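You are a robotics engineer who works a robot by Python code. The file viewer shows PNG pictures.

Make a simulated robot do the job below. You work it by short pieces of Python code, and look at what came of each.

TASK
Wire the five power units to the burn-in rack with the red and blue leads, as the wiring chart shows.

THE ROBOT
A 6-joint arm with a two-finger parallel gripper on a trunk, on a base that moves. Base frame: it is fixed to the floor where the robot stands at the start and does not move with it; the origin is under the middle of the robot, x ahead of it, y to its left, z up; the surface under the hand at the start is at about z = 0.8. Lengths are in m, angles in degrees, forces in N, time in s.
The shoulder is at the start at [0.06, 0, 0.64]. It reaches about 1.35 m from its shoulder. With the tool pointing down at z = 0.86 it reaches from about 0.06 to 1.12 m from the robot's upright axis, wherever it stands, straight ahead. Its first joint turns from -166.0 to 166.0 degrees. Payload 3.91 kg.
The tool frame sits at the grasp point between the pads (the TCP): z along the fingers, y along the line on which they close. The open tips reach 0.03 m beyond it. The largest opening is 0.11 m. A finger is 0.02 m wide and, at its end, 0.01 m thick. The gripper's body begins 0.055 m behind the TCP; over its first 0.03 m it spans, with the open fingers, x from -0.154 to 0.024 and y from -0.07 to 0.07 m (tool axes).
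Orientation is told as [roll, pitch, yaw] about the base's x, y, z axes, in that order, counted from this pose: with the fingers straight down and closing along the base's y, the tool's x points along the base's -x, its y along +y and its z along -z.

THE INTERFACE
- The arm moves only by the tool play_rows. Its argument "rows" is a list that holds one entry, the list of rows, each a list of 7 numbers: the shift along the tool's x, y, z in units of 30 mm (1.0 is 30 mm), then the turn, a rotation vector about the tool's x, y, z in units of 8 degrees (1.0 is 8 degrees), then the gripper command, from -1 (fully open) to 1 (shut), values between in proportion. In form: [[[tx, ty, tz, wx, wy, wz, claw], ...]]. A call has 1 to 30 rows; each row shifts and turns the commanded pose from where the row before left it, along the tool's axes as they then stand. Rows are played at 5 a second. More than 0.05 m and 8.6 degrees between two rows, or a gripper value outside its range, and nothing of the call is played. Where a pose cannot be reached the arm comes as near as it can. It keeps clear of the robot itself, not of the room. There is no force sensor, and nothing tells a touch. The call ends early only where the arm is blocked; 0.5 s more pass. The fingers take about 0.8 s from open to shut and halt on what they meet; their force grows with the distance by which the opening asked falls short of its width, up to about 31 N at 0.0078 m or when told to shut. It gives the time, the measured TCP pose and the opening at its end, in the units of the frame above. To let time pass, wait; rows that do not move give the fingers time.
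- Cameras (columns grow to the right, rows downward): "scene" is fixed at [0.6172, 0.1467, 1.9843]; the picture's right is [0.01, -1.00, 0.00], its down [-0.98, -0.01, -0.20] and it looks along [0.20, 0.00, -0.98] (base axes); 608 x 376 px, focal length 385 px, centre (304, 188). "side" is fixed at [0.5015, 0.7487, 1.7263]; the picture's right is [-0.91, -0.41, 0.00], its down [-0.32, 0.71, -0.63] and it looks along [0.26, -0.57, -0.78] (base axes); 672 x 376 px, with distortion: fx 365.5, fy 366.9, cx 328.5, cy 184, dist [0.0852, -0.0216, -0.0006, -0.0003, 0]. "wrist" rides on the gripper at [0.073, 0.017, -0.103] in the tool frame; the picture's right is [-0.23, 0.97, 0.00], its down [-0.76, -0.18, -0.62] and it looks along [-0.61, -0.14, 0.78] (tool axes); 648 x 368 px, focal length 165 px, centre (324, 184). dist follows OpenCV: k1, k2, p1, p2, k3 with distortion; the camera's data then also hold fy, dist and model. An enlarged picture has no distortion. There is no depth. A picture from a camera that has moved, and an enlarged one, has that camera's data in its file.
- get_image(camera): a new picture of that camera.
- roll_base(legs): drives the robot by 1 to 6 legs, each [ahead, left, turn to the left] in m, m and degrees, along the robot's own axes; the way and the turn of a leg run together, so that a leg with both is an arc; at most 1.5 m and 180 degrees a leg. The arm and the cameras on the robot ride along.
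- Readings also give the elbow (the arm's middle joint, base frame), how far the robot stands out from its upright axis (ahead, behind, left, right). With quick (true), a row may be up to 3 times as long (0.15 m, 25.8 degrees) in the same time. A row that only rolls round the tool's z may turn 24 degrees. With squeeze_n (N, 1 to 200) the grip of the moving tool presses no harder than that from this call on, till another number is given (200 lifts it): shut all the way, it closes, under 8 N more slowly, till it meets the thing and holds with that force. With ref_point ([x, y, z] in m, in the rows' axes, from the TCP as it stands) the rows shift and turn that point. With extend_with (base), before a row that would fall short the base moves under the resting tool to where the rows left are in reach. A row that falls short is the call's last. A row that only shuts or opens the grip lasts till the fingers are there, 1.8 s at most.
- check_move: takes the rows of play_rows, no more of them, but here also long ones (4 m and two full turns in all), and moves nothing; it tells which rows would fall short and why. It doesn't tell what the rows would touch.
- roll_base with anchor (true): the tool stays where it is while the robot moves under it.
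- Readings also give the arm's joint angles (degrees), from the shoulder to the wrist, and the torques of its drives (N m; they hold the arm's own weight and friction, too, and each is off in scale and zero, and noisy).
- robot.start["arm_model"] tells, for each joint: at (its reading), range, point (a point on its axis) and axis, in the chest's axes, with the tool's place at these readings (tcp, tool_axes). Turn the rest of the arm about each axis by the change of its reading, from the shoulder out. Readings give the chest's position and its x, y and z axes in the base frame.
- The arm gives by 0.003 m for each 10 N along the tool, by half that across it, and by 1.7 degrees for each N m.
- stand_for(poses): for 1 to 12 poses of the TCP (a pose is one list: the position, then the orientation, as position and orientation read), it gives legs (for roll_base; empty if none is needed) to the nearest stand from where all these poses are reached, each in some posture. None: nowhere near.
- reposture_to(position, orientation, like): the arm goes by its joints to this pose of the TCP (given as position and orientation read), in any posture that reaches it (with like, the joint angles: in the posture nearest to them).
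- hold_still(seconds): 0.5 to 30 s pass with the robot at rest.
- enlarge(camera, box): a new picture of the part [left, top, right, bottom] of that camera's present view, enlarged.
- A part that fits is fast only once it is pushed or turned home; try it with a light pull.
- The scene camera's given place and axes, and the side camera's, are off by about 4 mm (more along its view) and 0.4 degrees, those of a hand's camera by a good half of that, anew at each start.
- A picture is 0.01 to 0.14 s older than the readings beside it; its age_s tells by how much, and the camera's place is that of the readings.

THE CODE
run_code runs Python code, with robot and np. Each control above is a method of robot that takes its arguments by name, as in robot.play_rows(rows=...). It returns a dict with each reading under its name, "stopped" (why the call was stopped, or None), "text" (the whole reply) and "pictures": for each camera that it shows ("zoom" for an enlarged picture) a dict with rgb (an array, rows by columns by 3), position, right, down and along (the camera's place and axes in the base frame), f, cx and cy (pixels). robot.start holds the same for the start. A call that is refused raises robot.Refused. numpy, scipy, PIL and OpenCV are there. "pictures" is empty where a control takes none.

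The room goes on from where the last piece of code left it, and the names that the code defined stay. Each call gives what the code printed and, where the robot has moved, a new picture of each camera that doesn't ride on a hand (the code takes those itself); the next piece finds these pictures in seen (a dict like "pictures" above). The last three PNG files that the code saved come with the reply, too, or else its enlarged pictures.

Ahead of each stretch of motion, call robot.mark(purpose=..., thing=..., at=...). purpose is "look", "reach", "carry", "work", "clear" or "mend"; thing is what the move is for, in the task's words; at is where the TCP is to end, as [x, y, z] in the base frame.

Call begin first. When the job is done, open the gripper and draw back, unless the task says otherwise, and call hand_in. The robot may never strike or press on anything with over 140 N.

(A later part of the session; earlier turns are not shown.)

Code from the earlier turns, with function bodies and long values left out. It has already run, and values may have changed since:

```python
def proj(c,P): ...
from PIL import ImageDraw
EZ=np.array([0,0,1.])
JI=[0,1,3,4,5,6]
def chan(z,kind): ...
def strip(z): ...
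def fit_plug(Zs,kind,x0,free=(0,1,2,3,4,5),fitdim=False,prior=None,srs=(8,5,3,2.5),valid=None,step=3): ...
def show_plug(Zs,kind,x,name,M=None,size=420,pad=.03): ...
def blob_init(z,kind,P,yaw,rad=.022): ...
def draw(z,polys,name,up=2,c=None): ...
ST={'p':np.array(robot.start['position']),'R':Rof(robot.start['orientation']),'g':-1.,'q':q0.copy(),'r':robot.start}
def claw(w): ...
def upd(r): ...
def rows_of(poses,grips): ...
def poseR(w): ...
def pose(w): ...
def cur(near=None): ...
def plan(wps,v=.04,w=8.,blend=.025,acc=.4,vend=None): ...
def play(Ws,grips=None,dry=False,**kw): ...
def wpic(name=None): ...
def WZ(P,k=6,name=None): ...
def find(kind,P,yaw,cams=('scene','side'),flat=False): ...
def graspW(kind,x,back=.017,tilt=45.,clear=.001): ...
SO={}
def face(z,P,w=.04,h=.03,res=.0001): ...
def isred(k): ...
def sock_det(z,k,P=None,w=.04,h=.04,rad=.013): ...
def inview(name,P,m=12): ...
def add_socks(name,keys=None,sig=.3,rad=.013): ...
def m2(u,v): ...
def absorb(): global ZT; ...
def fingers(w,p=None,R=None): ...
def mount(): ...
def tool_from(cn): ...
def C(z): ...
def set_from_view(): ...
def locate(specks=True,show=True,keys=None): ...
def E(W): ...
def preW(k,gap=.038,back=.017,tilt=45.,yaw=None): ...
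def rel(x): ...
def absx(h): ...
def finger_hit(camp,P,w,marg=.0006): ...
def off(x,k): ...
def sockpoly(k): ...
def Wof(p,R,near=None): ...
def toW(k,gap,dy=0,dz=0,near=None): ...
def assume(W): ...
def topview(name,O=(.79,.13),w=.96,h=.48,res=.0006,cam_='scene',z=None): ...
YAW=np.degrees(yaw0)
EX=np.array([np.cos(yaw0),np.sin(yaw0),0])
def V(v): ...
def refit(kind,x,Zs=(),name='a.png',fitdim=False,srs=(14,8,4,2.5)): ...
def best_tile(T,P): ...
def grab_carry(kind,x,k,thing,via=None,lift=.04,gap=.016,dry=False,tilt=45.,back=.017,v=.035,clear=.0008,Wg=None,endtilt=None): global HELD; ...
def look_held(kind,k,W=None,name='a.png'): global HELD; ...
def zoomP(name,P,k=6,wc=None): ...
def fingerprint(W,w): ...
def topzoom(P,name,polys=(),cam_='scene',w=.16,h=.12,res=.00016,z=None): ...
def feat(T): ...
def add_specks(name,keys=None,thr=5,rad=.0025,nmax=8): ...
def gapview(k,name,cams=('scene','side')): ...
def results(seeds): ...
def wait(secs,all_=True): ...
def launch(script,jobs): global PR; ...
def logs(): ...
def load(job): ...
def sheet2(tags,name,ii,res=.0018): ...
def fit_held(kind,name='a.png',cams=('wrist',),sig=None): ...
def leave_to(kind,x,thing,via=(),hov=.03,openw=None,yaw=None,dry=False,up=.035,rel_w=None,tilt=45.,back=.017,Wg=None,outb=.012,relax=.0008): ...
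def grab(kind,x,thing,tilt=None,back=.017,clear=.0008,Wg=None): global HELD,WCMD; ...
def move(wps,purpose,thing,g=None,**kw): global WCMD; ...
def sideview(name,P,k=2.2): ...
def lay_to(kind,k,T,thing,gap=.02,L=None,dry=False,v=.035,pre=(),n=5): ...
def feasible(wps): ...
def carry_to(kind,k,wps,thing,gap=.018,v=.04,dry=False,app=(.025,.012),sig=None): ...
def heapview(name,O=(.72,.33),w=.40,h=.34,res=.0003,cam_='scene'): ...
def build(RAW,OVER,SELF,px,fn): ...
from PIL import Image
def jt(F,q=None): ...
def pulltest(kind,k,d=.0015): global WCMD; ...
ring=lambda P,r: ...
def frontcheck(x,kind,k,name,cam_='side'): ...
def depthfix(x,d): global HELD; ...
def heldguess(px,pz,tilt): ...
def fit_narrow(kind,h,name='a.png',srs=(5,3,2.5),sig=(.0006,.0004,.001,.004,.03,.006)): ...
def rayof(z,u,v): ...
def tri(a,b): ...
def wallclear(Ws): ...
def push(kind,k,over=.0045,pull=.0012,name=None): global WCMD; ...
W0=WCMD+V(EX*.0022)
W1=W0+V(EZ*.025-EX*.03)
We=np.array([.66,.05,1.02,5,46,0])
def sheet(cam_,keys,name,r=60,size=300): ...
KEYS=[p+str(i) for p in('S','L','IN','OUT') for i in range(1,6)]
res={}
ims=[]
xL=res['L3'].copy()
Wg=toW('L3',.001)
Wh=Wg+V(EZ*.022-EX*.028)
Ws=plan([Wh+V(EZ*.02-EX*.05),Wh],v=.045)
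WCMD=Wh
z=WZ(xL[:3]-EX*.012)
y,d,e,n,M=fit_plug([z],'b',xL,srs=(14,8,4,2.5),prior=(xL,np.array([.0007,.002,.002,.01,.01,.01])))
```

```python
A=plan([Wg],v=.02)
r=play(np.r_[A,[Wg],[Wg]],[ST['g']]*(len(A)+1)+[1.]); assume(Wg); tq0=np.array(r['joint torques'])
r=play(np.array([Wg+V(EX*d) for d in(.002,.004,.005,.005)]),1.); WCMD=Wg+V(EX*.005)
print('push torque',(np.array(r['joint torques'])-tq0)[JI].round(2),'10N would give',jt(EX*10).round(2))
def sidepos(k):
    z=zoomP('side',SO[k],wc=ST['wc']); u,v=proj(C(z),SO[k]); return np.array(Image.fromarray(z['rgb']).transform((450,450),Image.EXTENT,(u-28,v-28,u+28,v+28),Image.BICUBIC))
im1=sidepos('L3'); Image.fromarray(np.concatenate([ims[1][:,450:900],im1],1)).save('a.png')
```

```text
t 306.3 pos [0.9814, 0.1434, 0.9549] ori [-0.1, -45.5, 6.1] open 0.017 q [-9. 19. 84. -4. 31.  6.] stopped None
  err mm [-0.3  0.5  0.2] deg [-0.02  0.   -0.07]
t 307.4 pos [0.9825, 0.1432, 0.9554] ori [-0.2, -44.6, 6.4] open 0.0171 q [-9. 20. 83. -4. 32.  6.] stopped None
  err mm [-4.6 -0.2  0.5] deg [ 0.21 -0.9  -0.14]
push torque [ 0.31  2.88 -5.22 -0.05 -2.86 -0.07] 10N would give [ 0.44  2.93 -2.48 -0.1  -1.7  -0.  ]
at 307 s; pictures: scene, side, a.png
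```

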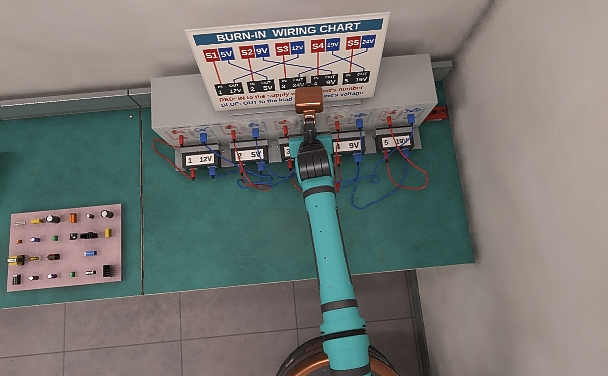

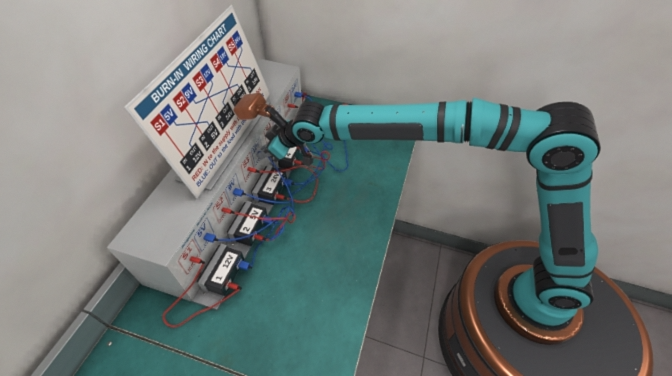

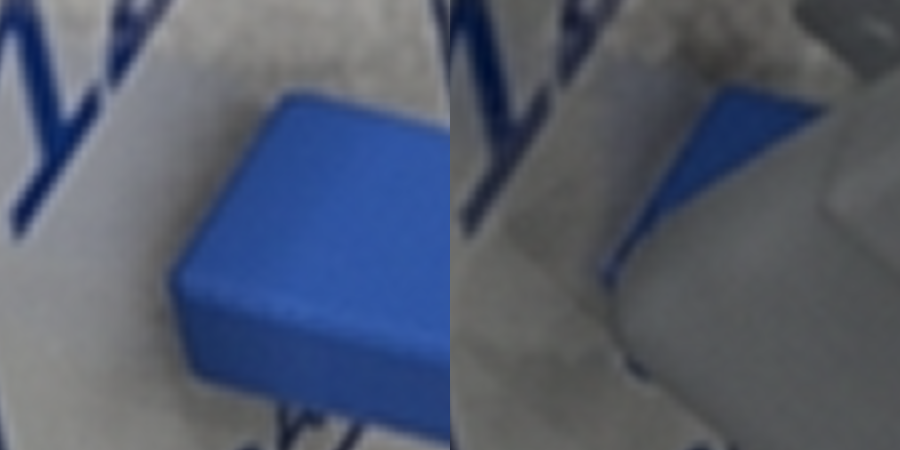

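```python
assume(WCMD); W0=Wg+V(EX*.001)
robot.mark(purpose='clear',thing='blue plug in the 12 V load socket',at=[float(v) for v in pose(W0)[0]])
play([W0,W0],[1.,claw(.029)]); WCMD=W0
im2=sidepos('L3'); Image.fromarray(np.concatenate([ims[1][:,450:900],im1,im2],1)).save('a.png')
row=[]
for k in('IN3','IN4','IN5'):
    z=zoomP('scene',SO[k],wc=ST['wc']); u,v=proj(C(z),SO[k]); row.append(np.array(Image.fromarray(z['rgb']).transform((450,450),Image.EXTENT,(u-28,v-28,u+28,v+28),Image.BICUBIC)))
Image.fromarray(np.concatenate(row,1)).save('b.png')
```

```text
t 309.0 pos [0.9827, 0.1431, 0.9558] ori [-0.4, -45.6, 6.3] open 0.0287 q [-9. 19. 84. -5. 31.  6.] stopped None
  err mm [0.  0.  1.1] deg [-0.04  0.1  -0.28]
at 309 s; pictures: scene, side, a.png, b.png
```

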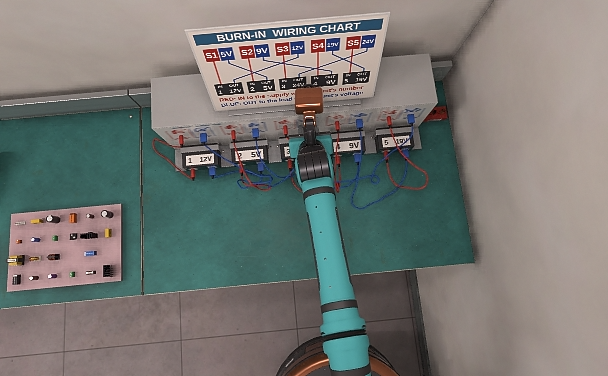

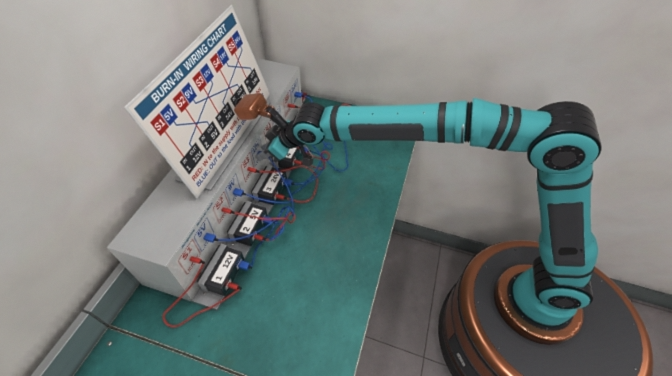

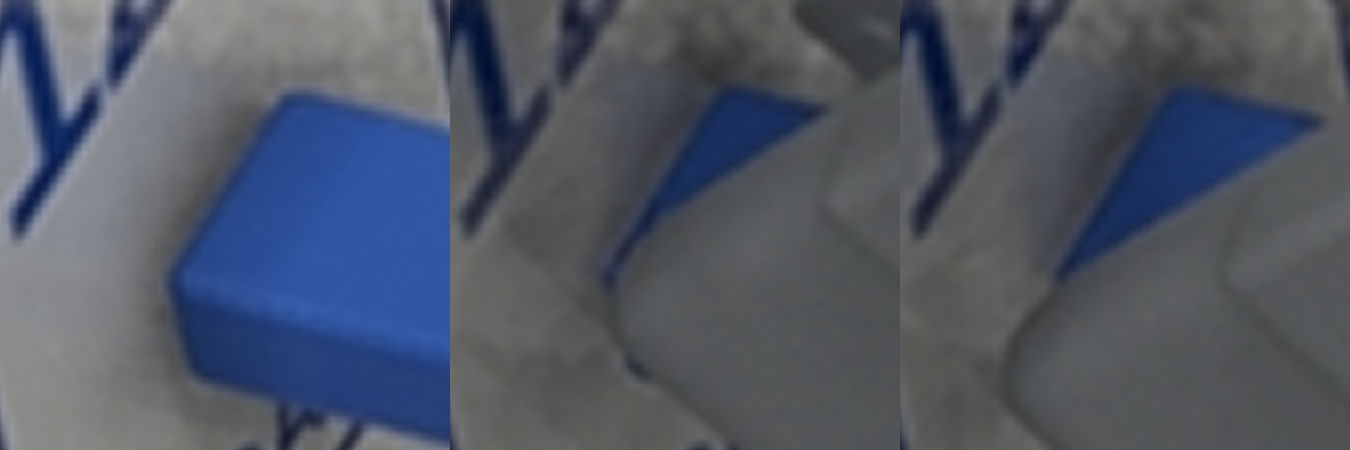

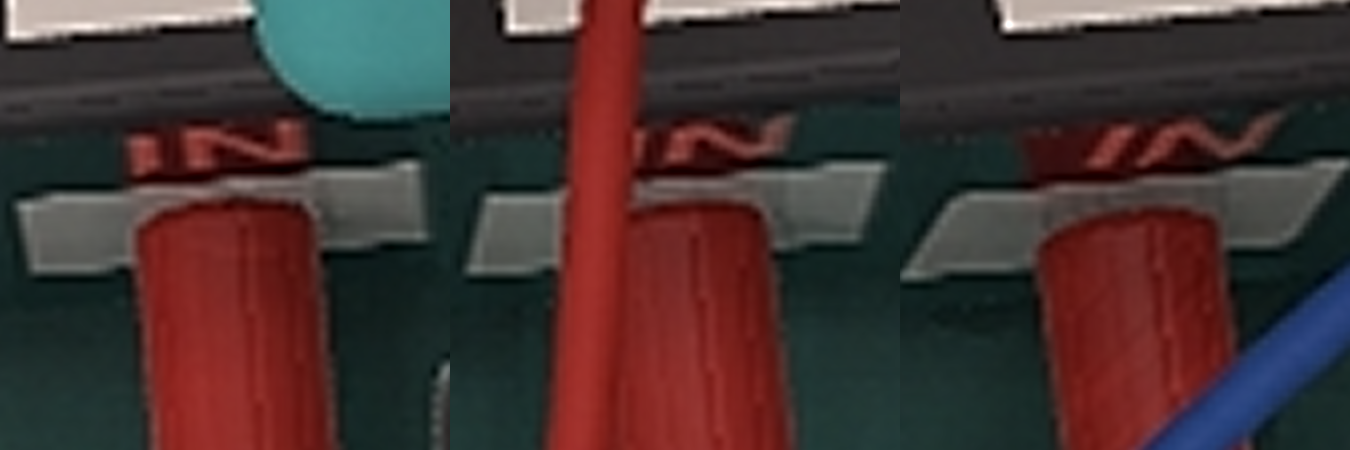

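```python
P0=SO['IN5']-EX*.03+EZ*.02
zs=zoomP('scene',P0,6); zd=zoomP('side',P0,6)
for z,n in((zs,'a.png'),(zd,'b.png')): Image.fromarray(z['rgb']).resize((z['rgb'].shape[1]*2,z['rgb'].shape[0]*2),Image.BICUBIC).save(n)
y,d,e,n,M=fit_plug([zoomP(n,SO['IN5']-EX*.012) for n in('scene','side')],'r',np.r_[SO['IN5'],np.radians(YAW),0,0],prior=(np.r_[SO['IN5'],np.radians(YAW),0,0],np.array([.002,.0005,.0005,.03,.03,.03])),srs=(4,3,2.5)); print(off(y,'IN5'),e,n)
```

```text
[-0.58 -0.   -0.02] 0.2704926689198674 40
at 309 s; pictures: a.png, b.png
```

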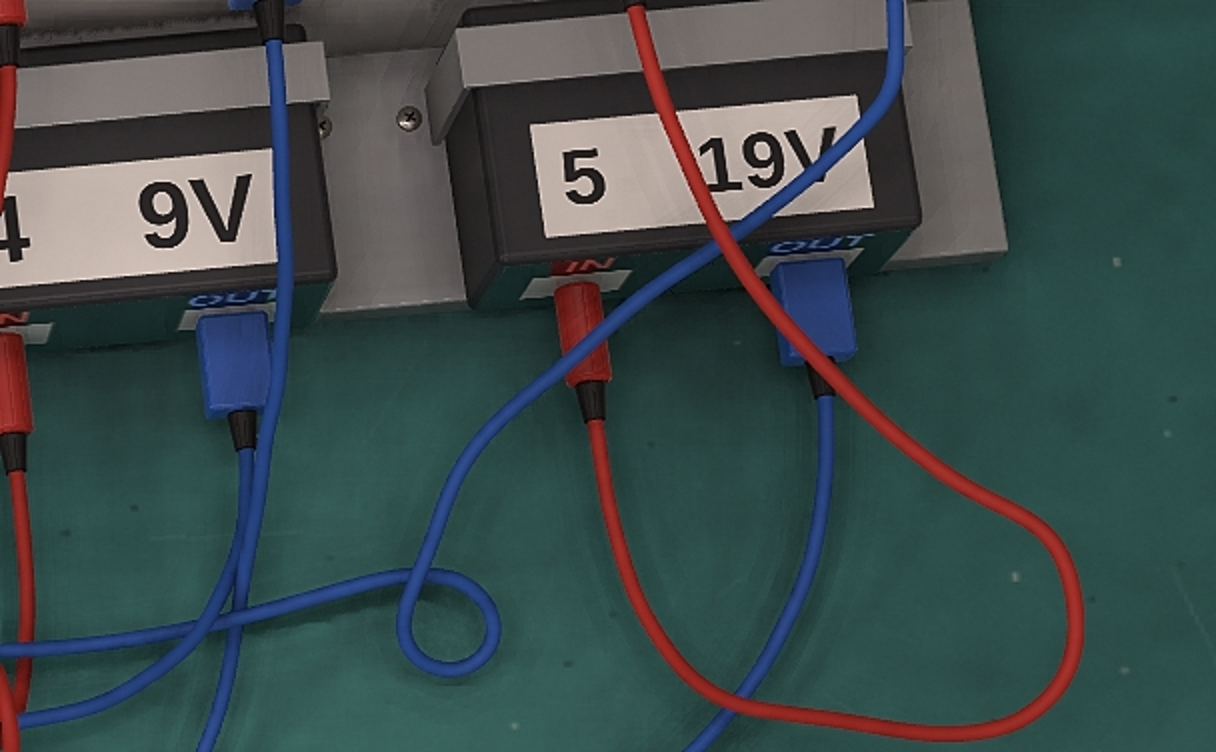

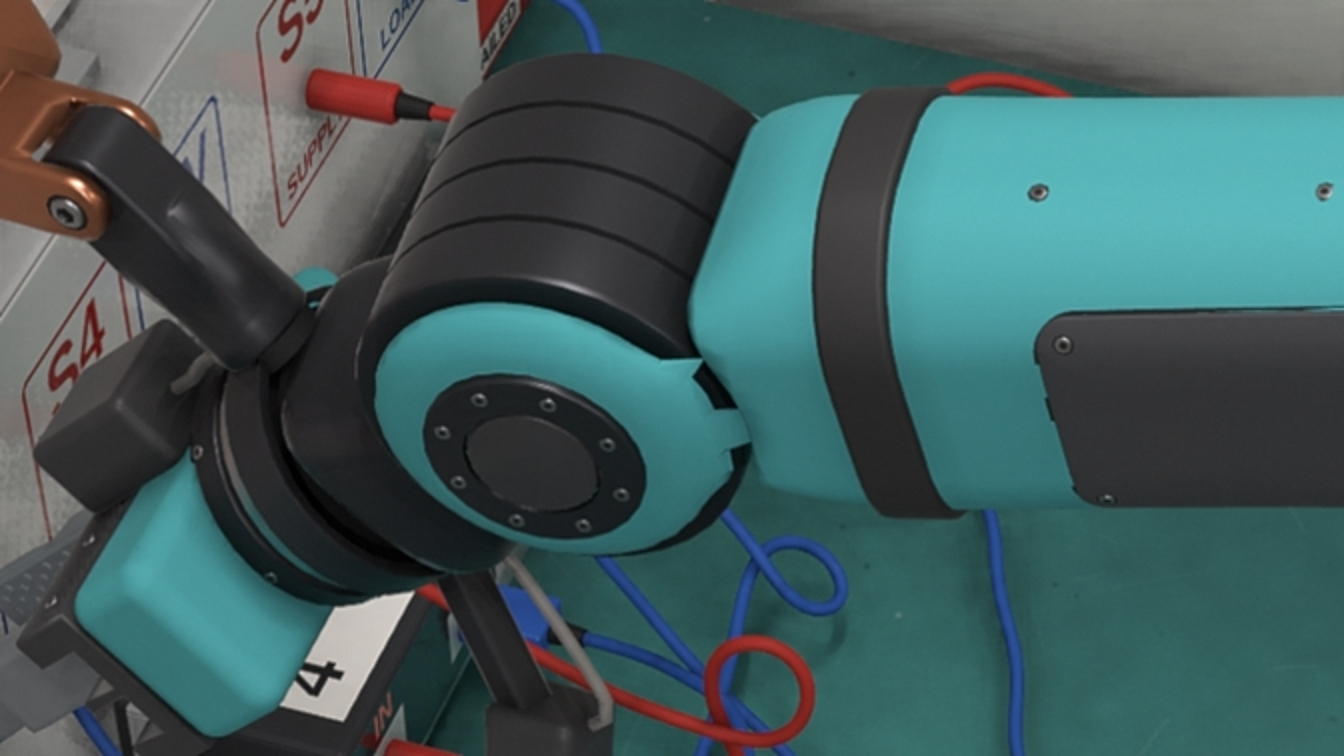

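```python
xI=res['IN5'].copy(); HELD=heldguess(-6.3,39.0,46.); Wg=toW('IN5',.0006); print(Wg)
assume(WCMD); W1=WCMD+V(EZ*.025-EX*.03); Wh=Wg+V(-EX*.035+EZ*.008)
wps=[W1,[.84,.03,.975,6,46,0],Wg+V(-EX*.115+EZ*.07),Wg+V(-EX*.08+EZ*.018),Wh]
Ws=plan(wps,v=.045,blend=.035,vend=.3)
robot.mark(purpose='mend',thing="red plug in unit 5's IN socket, 0.6 mm proud",at=[float(v) for v in pose(Wg)[0]])
play(Ws,[claw(.029) if i<3 else claw(.024) for i in range(len(Ws))]); WCMD=Wh
locate(specks=True); print('err',E(Wh))
z=WZ(xI[:3]-EX*.012); y,d,e,n,M=fit_plug([z],'r',xI,srs=(14,8,4,2.5),prior=(xI,np.array([.0005,.002,.002,.01,.01,.01])))
print('plug seen shifted by',((y-xI)[:3]*1e3).round(2),e,n); show_plug([z],'r',y,'a.png',M,size=600,pad=.03)
sideview('b.png',[.92,-.10,.87],k=5); wpic('c.png')
```

```text
[ 0.9474 -0.1001  0.8303  6.051  46.     -0.    ]
t 312.7 pos [0.8996, -0.1037, 0.8612] ori [-0.2, -45.8, 6.3] open 0.0237 q [ 10.  14. 102.  31.  22. -41.] stopped None
  err mm [ 1.4  1.6 -0.3] deg [ 0.11 -0.2  -0.14]
  located by ['t_b', 't_p', 't_m', 't_l', 't_i'] max res 0.1 [ 0.  -0.   0.2] [-0.02  0.03 -0.13]
err [ 1.64  1.48  0.75  0.15 -0.13 -0.17]
plug seen shifted by [ 0.2  -0.04 -0.1 ] 0.27458820238794135 82
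at 313 s; pictures: scene, side, a.png, b.png, c.png
```

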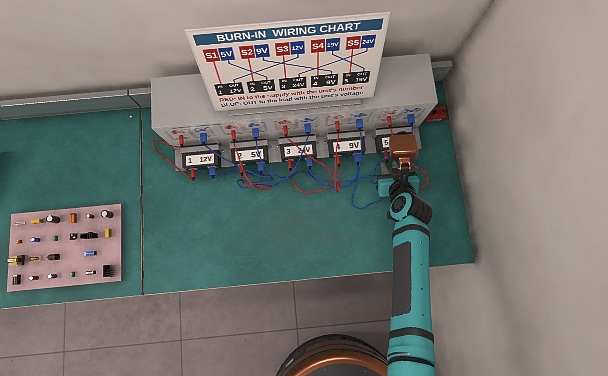

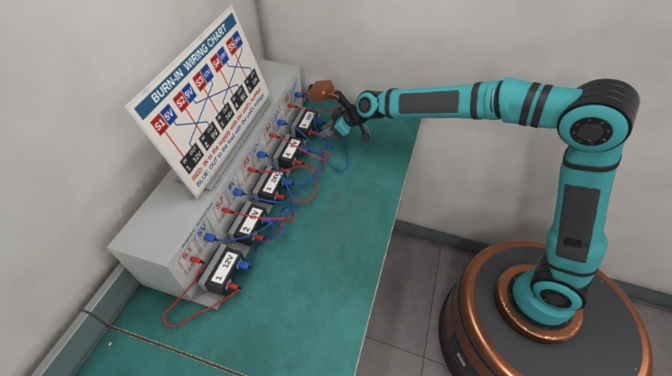

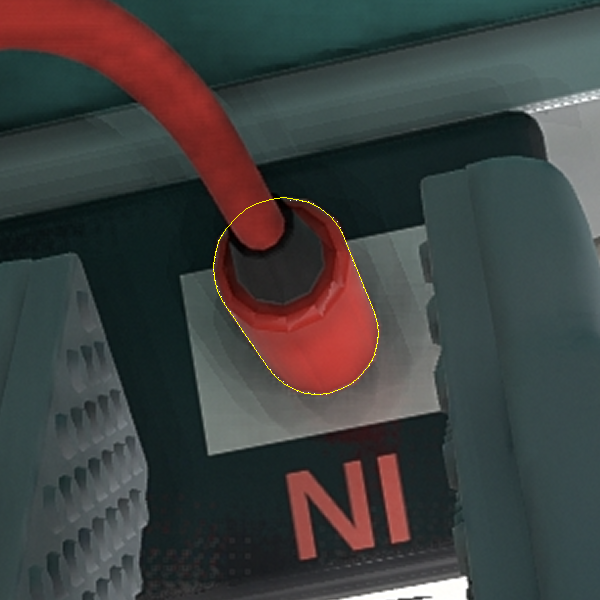

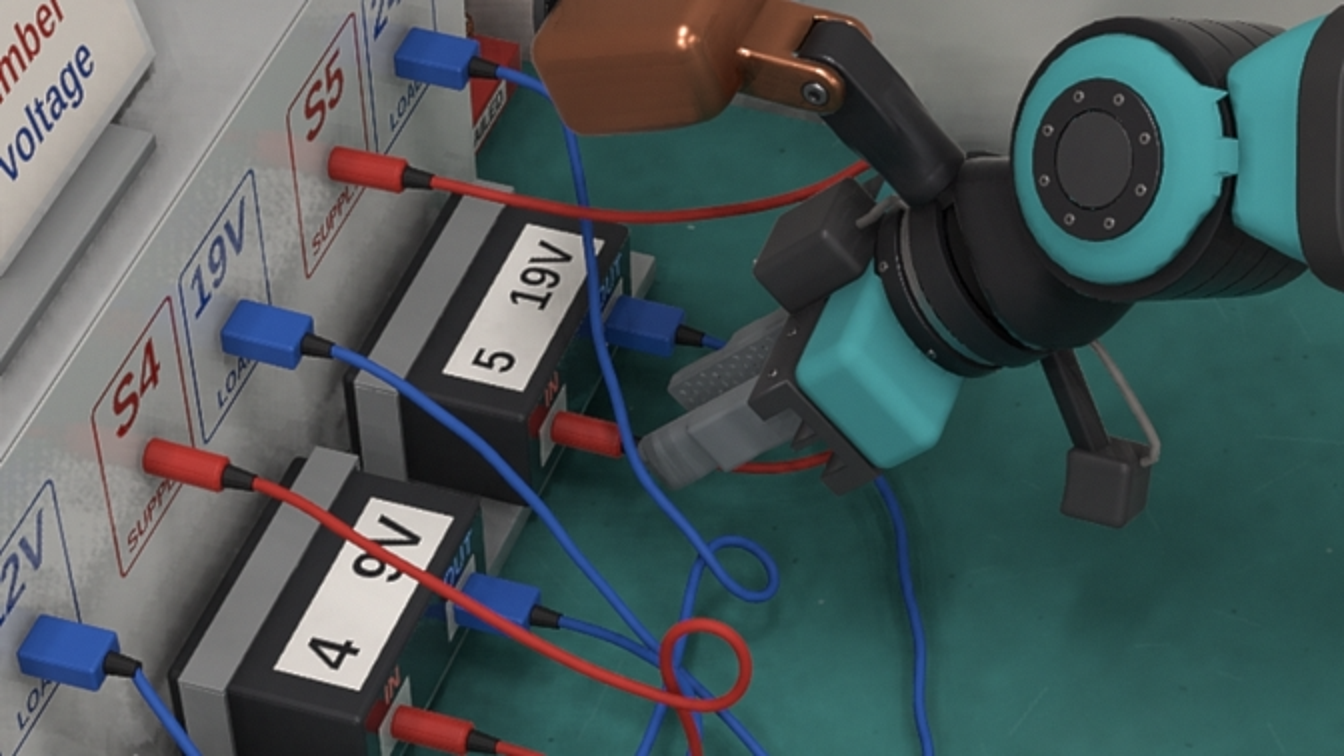

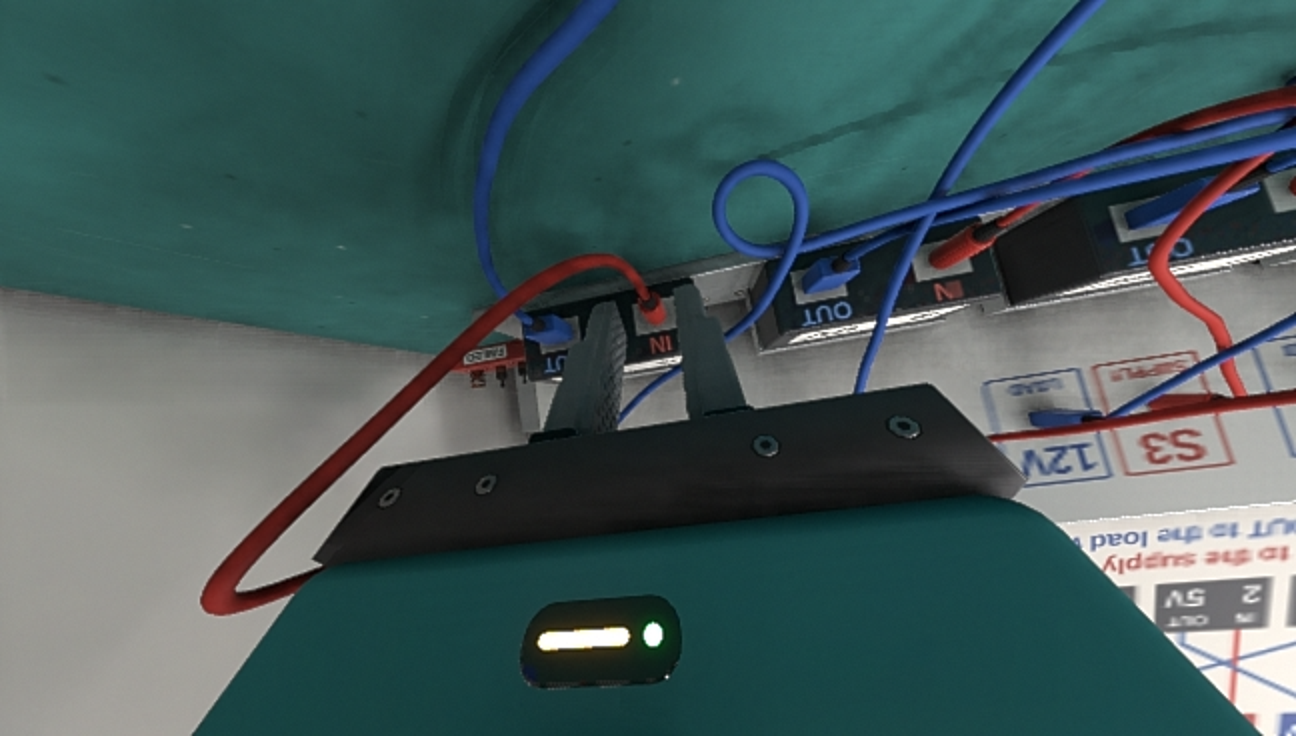

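```python
A=plan([Wg+V(-EX*.012+EZ*.002),Wg],v=.02)
r=play(np.r_[A,[Wg],[Wg]],[ST['g']]*(len(A)+1)+[1.]); assume(Wg); tq0=np.array(r['joint torques'])
if abs(r['opening']-.0105)<.002:
    r=play(np.array([Wg+V(EX*d) for d in(.002,.004,.005,.005)]),1.); WCMD=Wg+V(EX*.005)
    print('push torque',(np.array(r['joint torques'])-tq0)[JI].round(2),'10N would give',jt(EX*10).round(2))
    assume(WCMD); W0=Wg+V(EX*.0008)
    We=np.array([.66,-.02,1.02,5,46,0])
    robot.mark(purpose='clear',thing='wired rack and units',at=[float(v) for v in pose(We)[0]])
    play([W0,W0],[1.,claw(.024)]); assume(W0)
    Ws=plan([Wg+V(-EX*.035+EZ*.008),Wg+V(-EX*.085+EZ*.02),Wg+V(-EX*.14+EZ*.08),We],v=.045,blend=.035); play(Ws,[claw(.024) if i<5 else -1. for i in range(len(Ws))]); WCMD=We
    wpic('c.png')
    for k in KEYS:
        kind='r' if isred(k) else 'b'; x0=np.r_[SO[k],np.radians(YAW),0,0]
        y,d,e,n,M=fit_plug([zoomP(n,SO[k]-EX*.012,wc=ST['wc']) for n in('scene','side')],kind,x0,prior=(x0,np.array([.002,.0005,.0005,.03,.03,.03])),srs=(4,3,2.5))
        print(k,off(y,k),'before',off(res[k],k)[0],round(e,2),n)
    sheet('scene',KEYS,'a.png',r=50,size=280); sideview('b.png',[.95,.17,.87],k=2)
```

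```text
t 314.8 pos [0.931, -0.1023, 0.8513] ori [0.6, -46.2, 5.9] open 0.0106 q [  9.  17.  99.  32.  22. -41.] stopped None
  err mm [-1.9 -0.4 -2.1] deg [0.28 0.2  0.42]
t 315.7 pos [0.9325, -0.1031, 0.8521] ori [0.8, -45.6, 5.8] open 0.0105 q [  9.  17.  98.  31.  23. -40.] stopped None
  err mm [-5.6 -1.7 -1.5] deg [ 0.32 -0.4   0.56]
push torque [-1.1   1.43 -5.29  0.24 -2.04  0.08] 10N would give [-1.93  1.84 -3.48  0.41 -1.3  -0.  ]
t 316.6 pos [0.9325, -0.1038, 0.8542] ori [0.2, -46.1, 6.0] open 0.0243 q [  9.  17.  98.  31.  22. -39.] stopped None
  err mm [-1.2 -2.2  0.7] deg [0.09 0.1  0.14]
t 319.1 pos [0.644, -0.0233, 1.0426] ori [0.1, -46.3, 4.6] open 0.11 q [  5. -15. 114.  12.  36. -16.] stopped None
  err mm [-1.4 -2.1 -0.5] deg [-0.33  0.3   0.07]
S1 [-0.02 -0.04 -0.13] before -0.03 0.26 104
S2 [ 0.08 -0.01 -0.18] before 0.08 0.3 97
S3 [ 0.14 -0.05 -0.2 ] before 0.13 0.36 92
S4 [-0.22 -0.08 -0.29] before -0.21 0.36 89
S5 [-0.18 -0.16  0.  ] before -0.18 0.3 87
L1 [-0.08  0.01 -0.18] before -0.09 0.13 124
L2 [-0.31  0.57  0.32] before -0.3 0.12 116
L3 [-0.22  0.27  0.11] before -1.01 0.12 111
L4 [-0.37  0.07 -0.21] before -0.36 0.18 106
L5 [-0.16  0.19  0.12] before -0.14 0.19 103
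IN1 [-0.06  0.03 -0.5 ] before -0.06 0.15 97
IN2 [0.2  0.08 0.02] before 0.2 0.16 84
IN3 [-0.01  0.    0.06] before -0.01 0.26 88
IN4 [-0.05  0.07  0.12] before -0.01 0.26 76
IN5 [-0.06 -0.14  0.07] before -0.61 0.22 76
OUT1 [-0.14 -0.05  0.12] before -0.13 0.07 116
OUT2 [-0.44  0.52  0.13] before -0.43 0.12 95
OUT3 [-0.04 -0.15  0.02] before -0.05 0.07 96
OUT4 [-0.25  0.01  0.12] before -0.32 0.14 84
OUT5 [-0.15  0.01  0.08] before -0.15 0.08 89
at 319 s; pictures: scene, side, c.png, a.png, b.png
```

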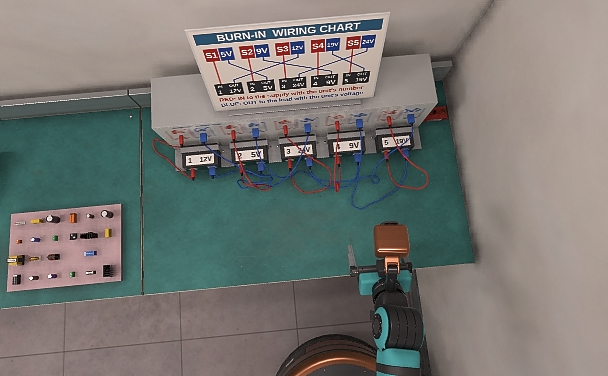

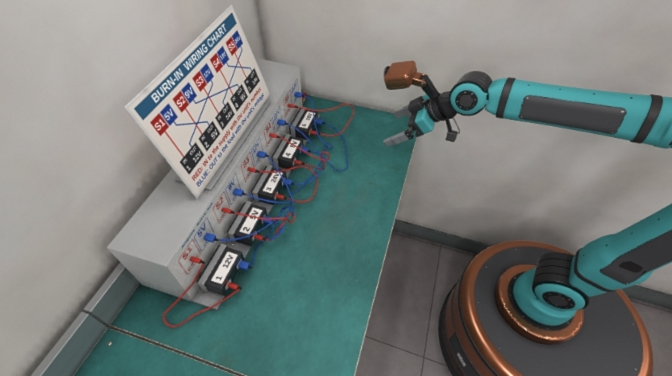

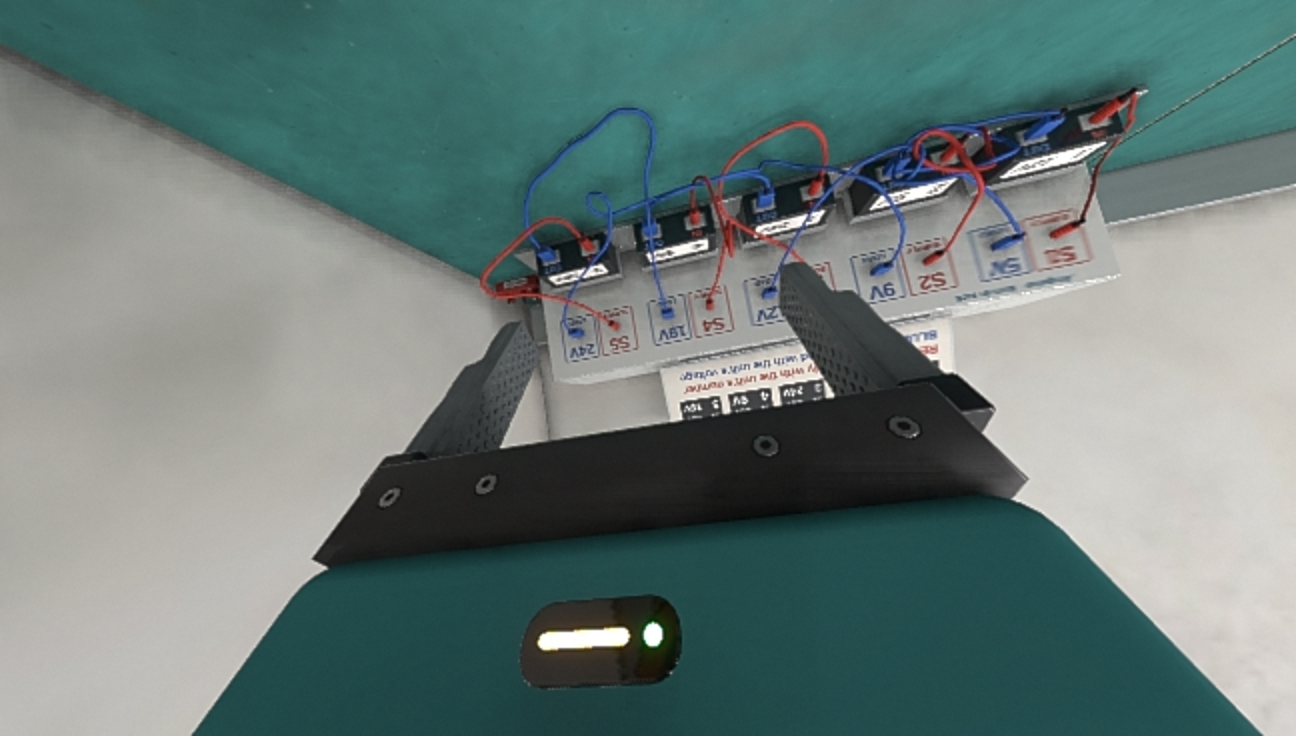

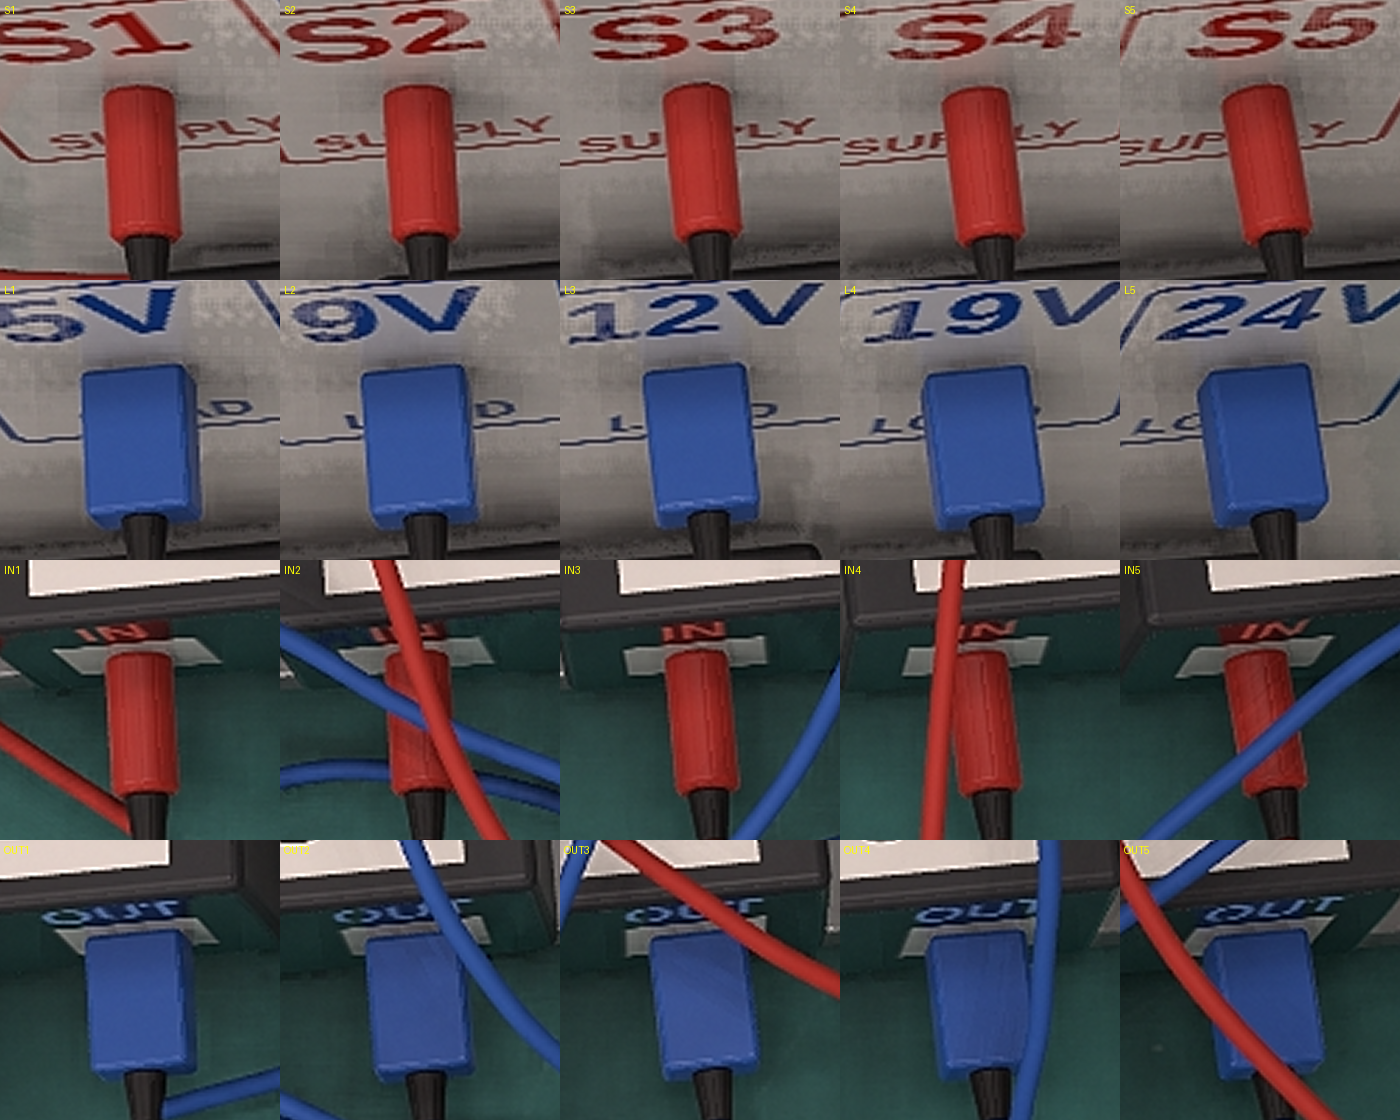

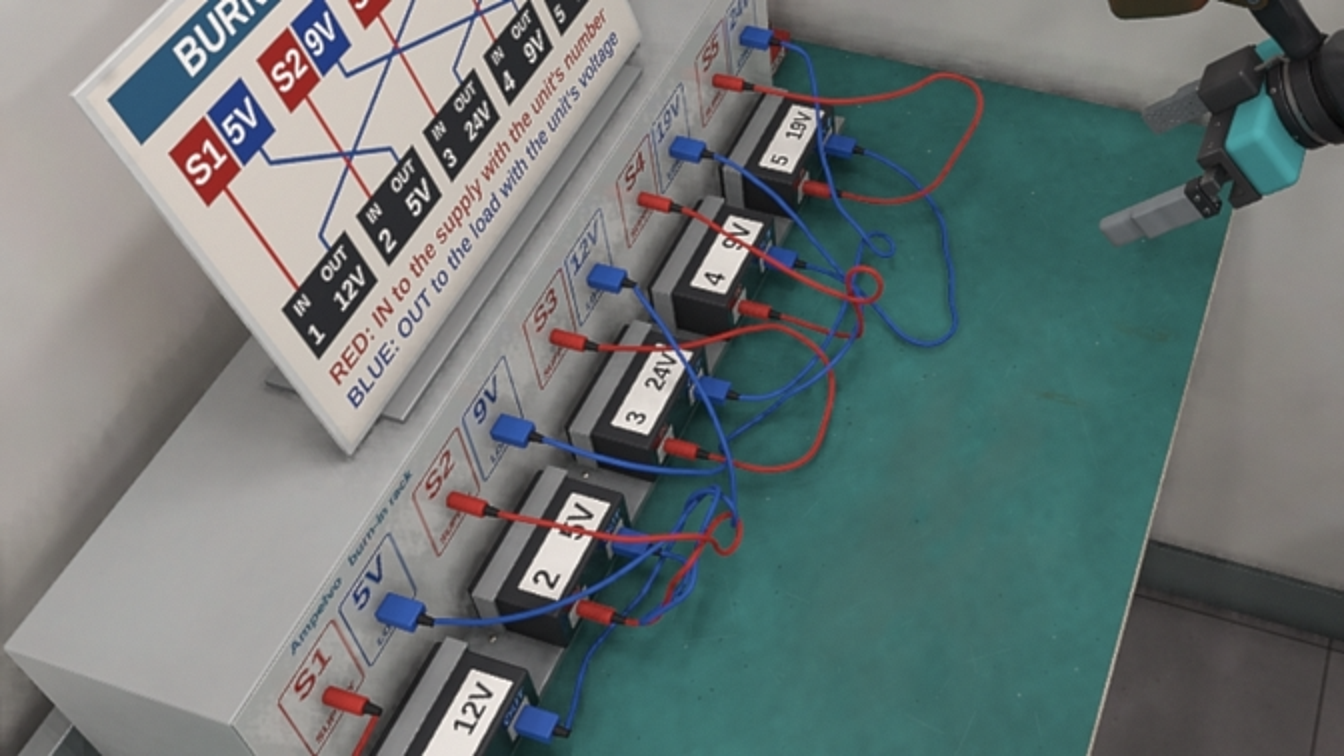

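Request:
hand_in()

```text
Handed in.
```

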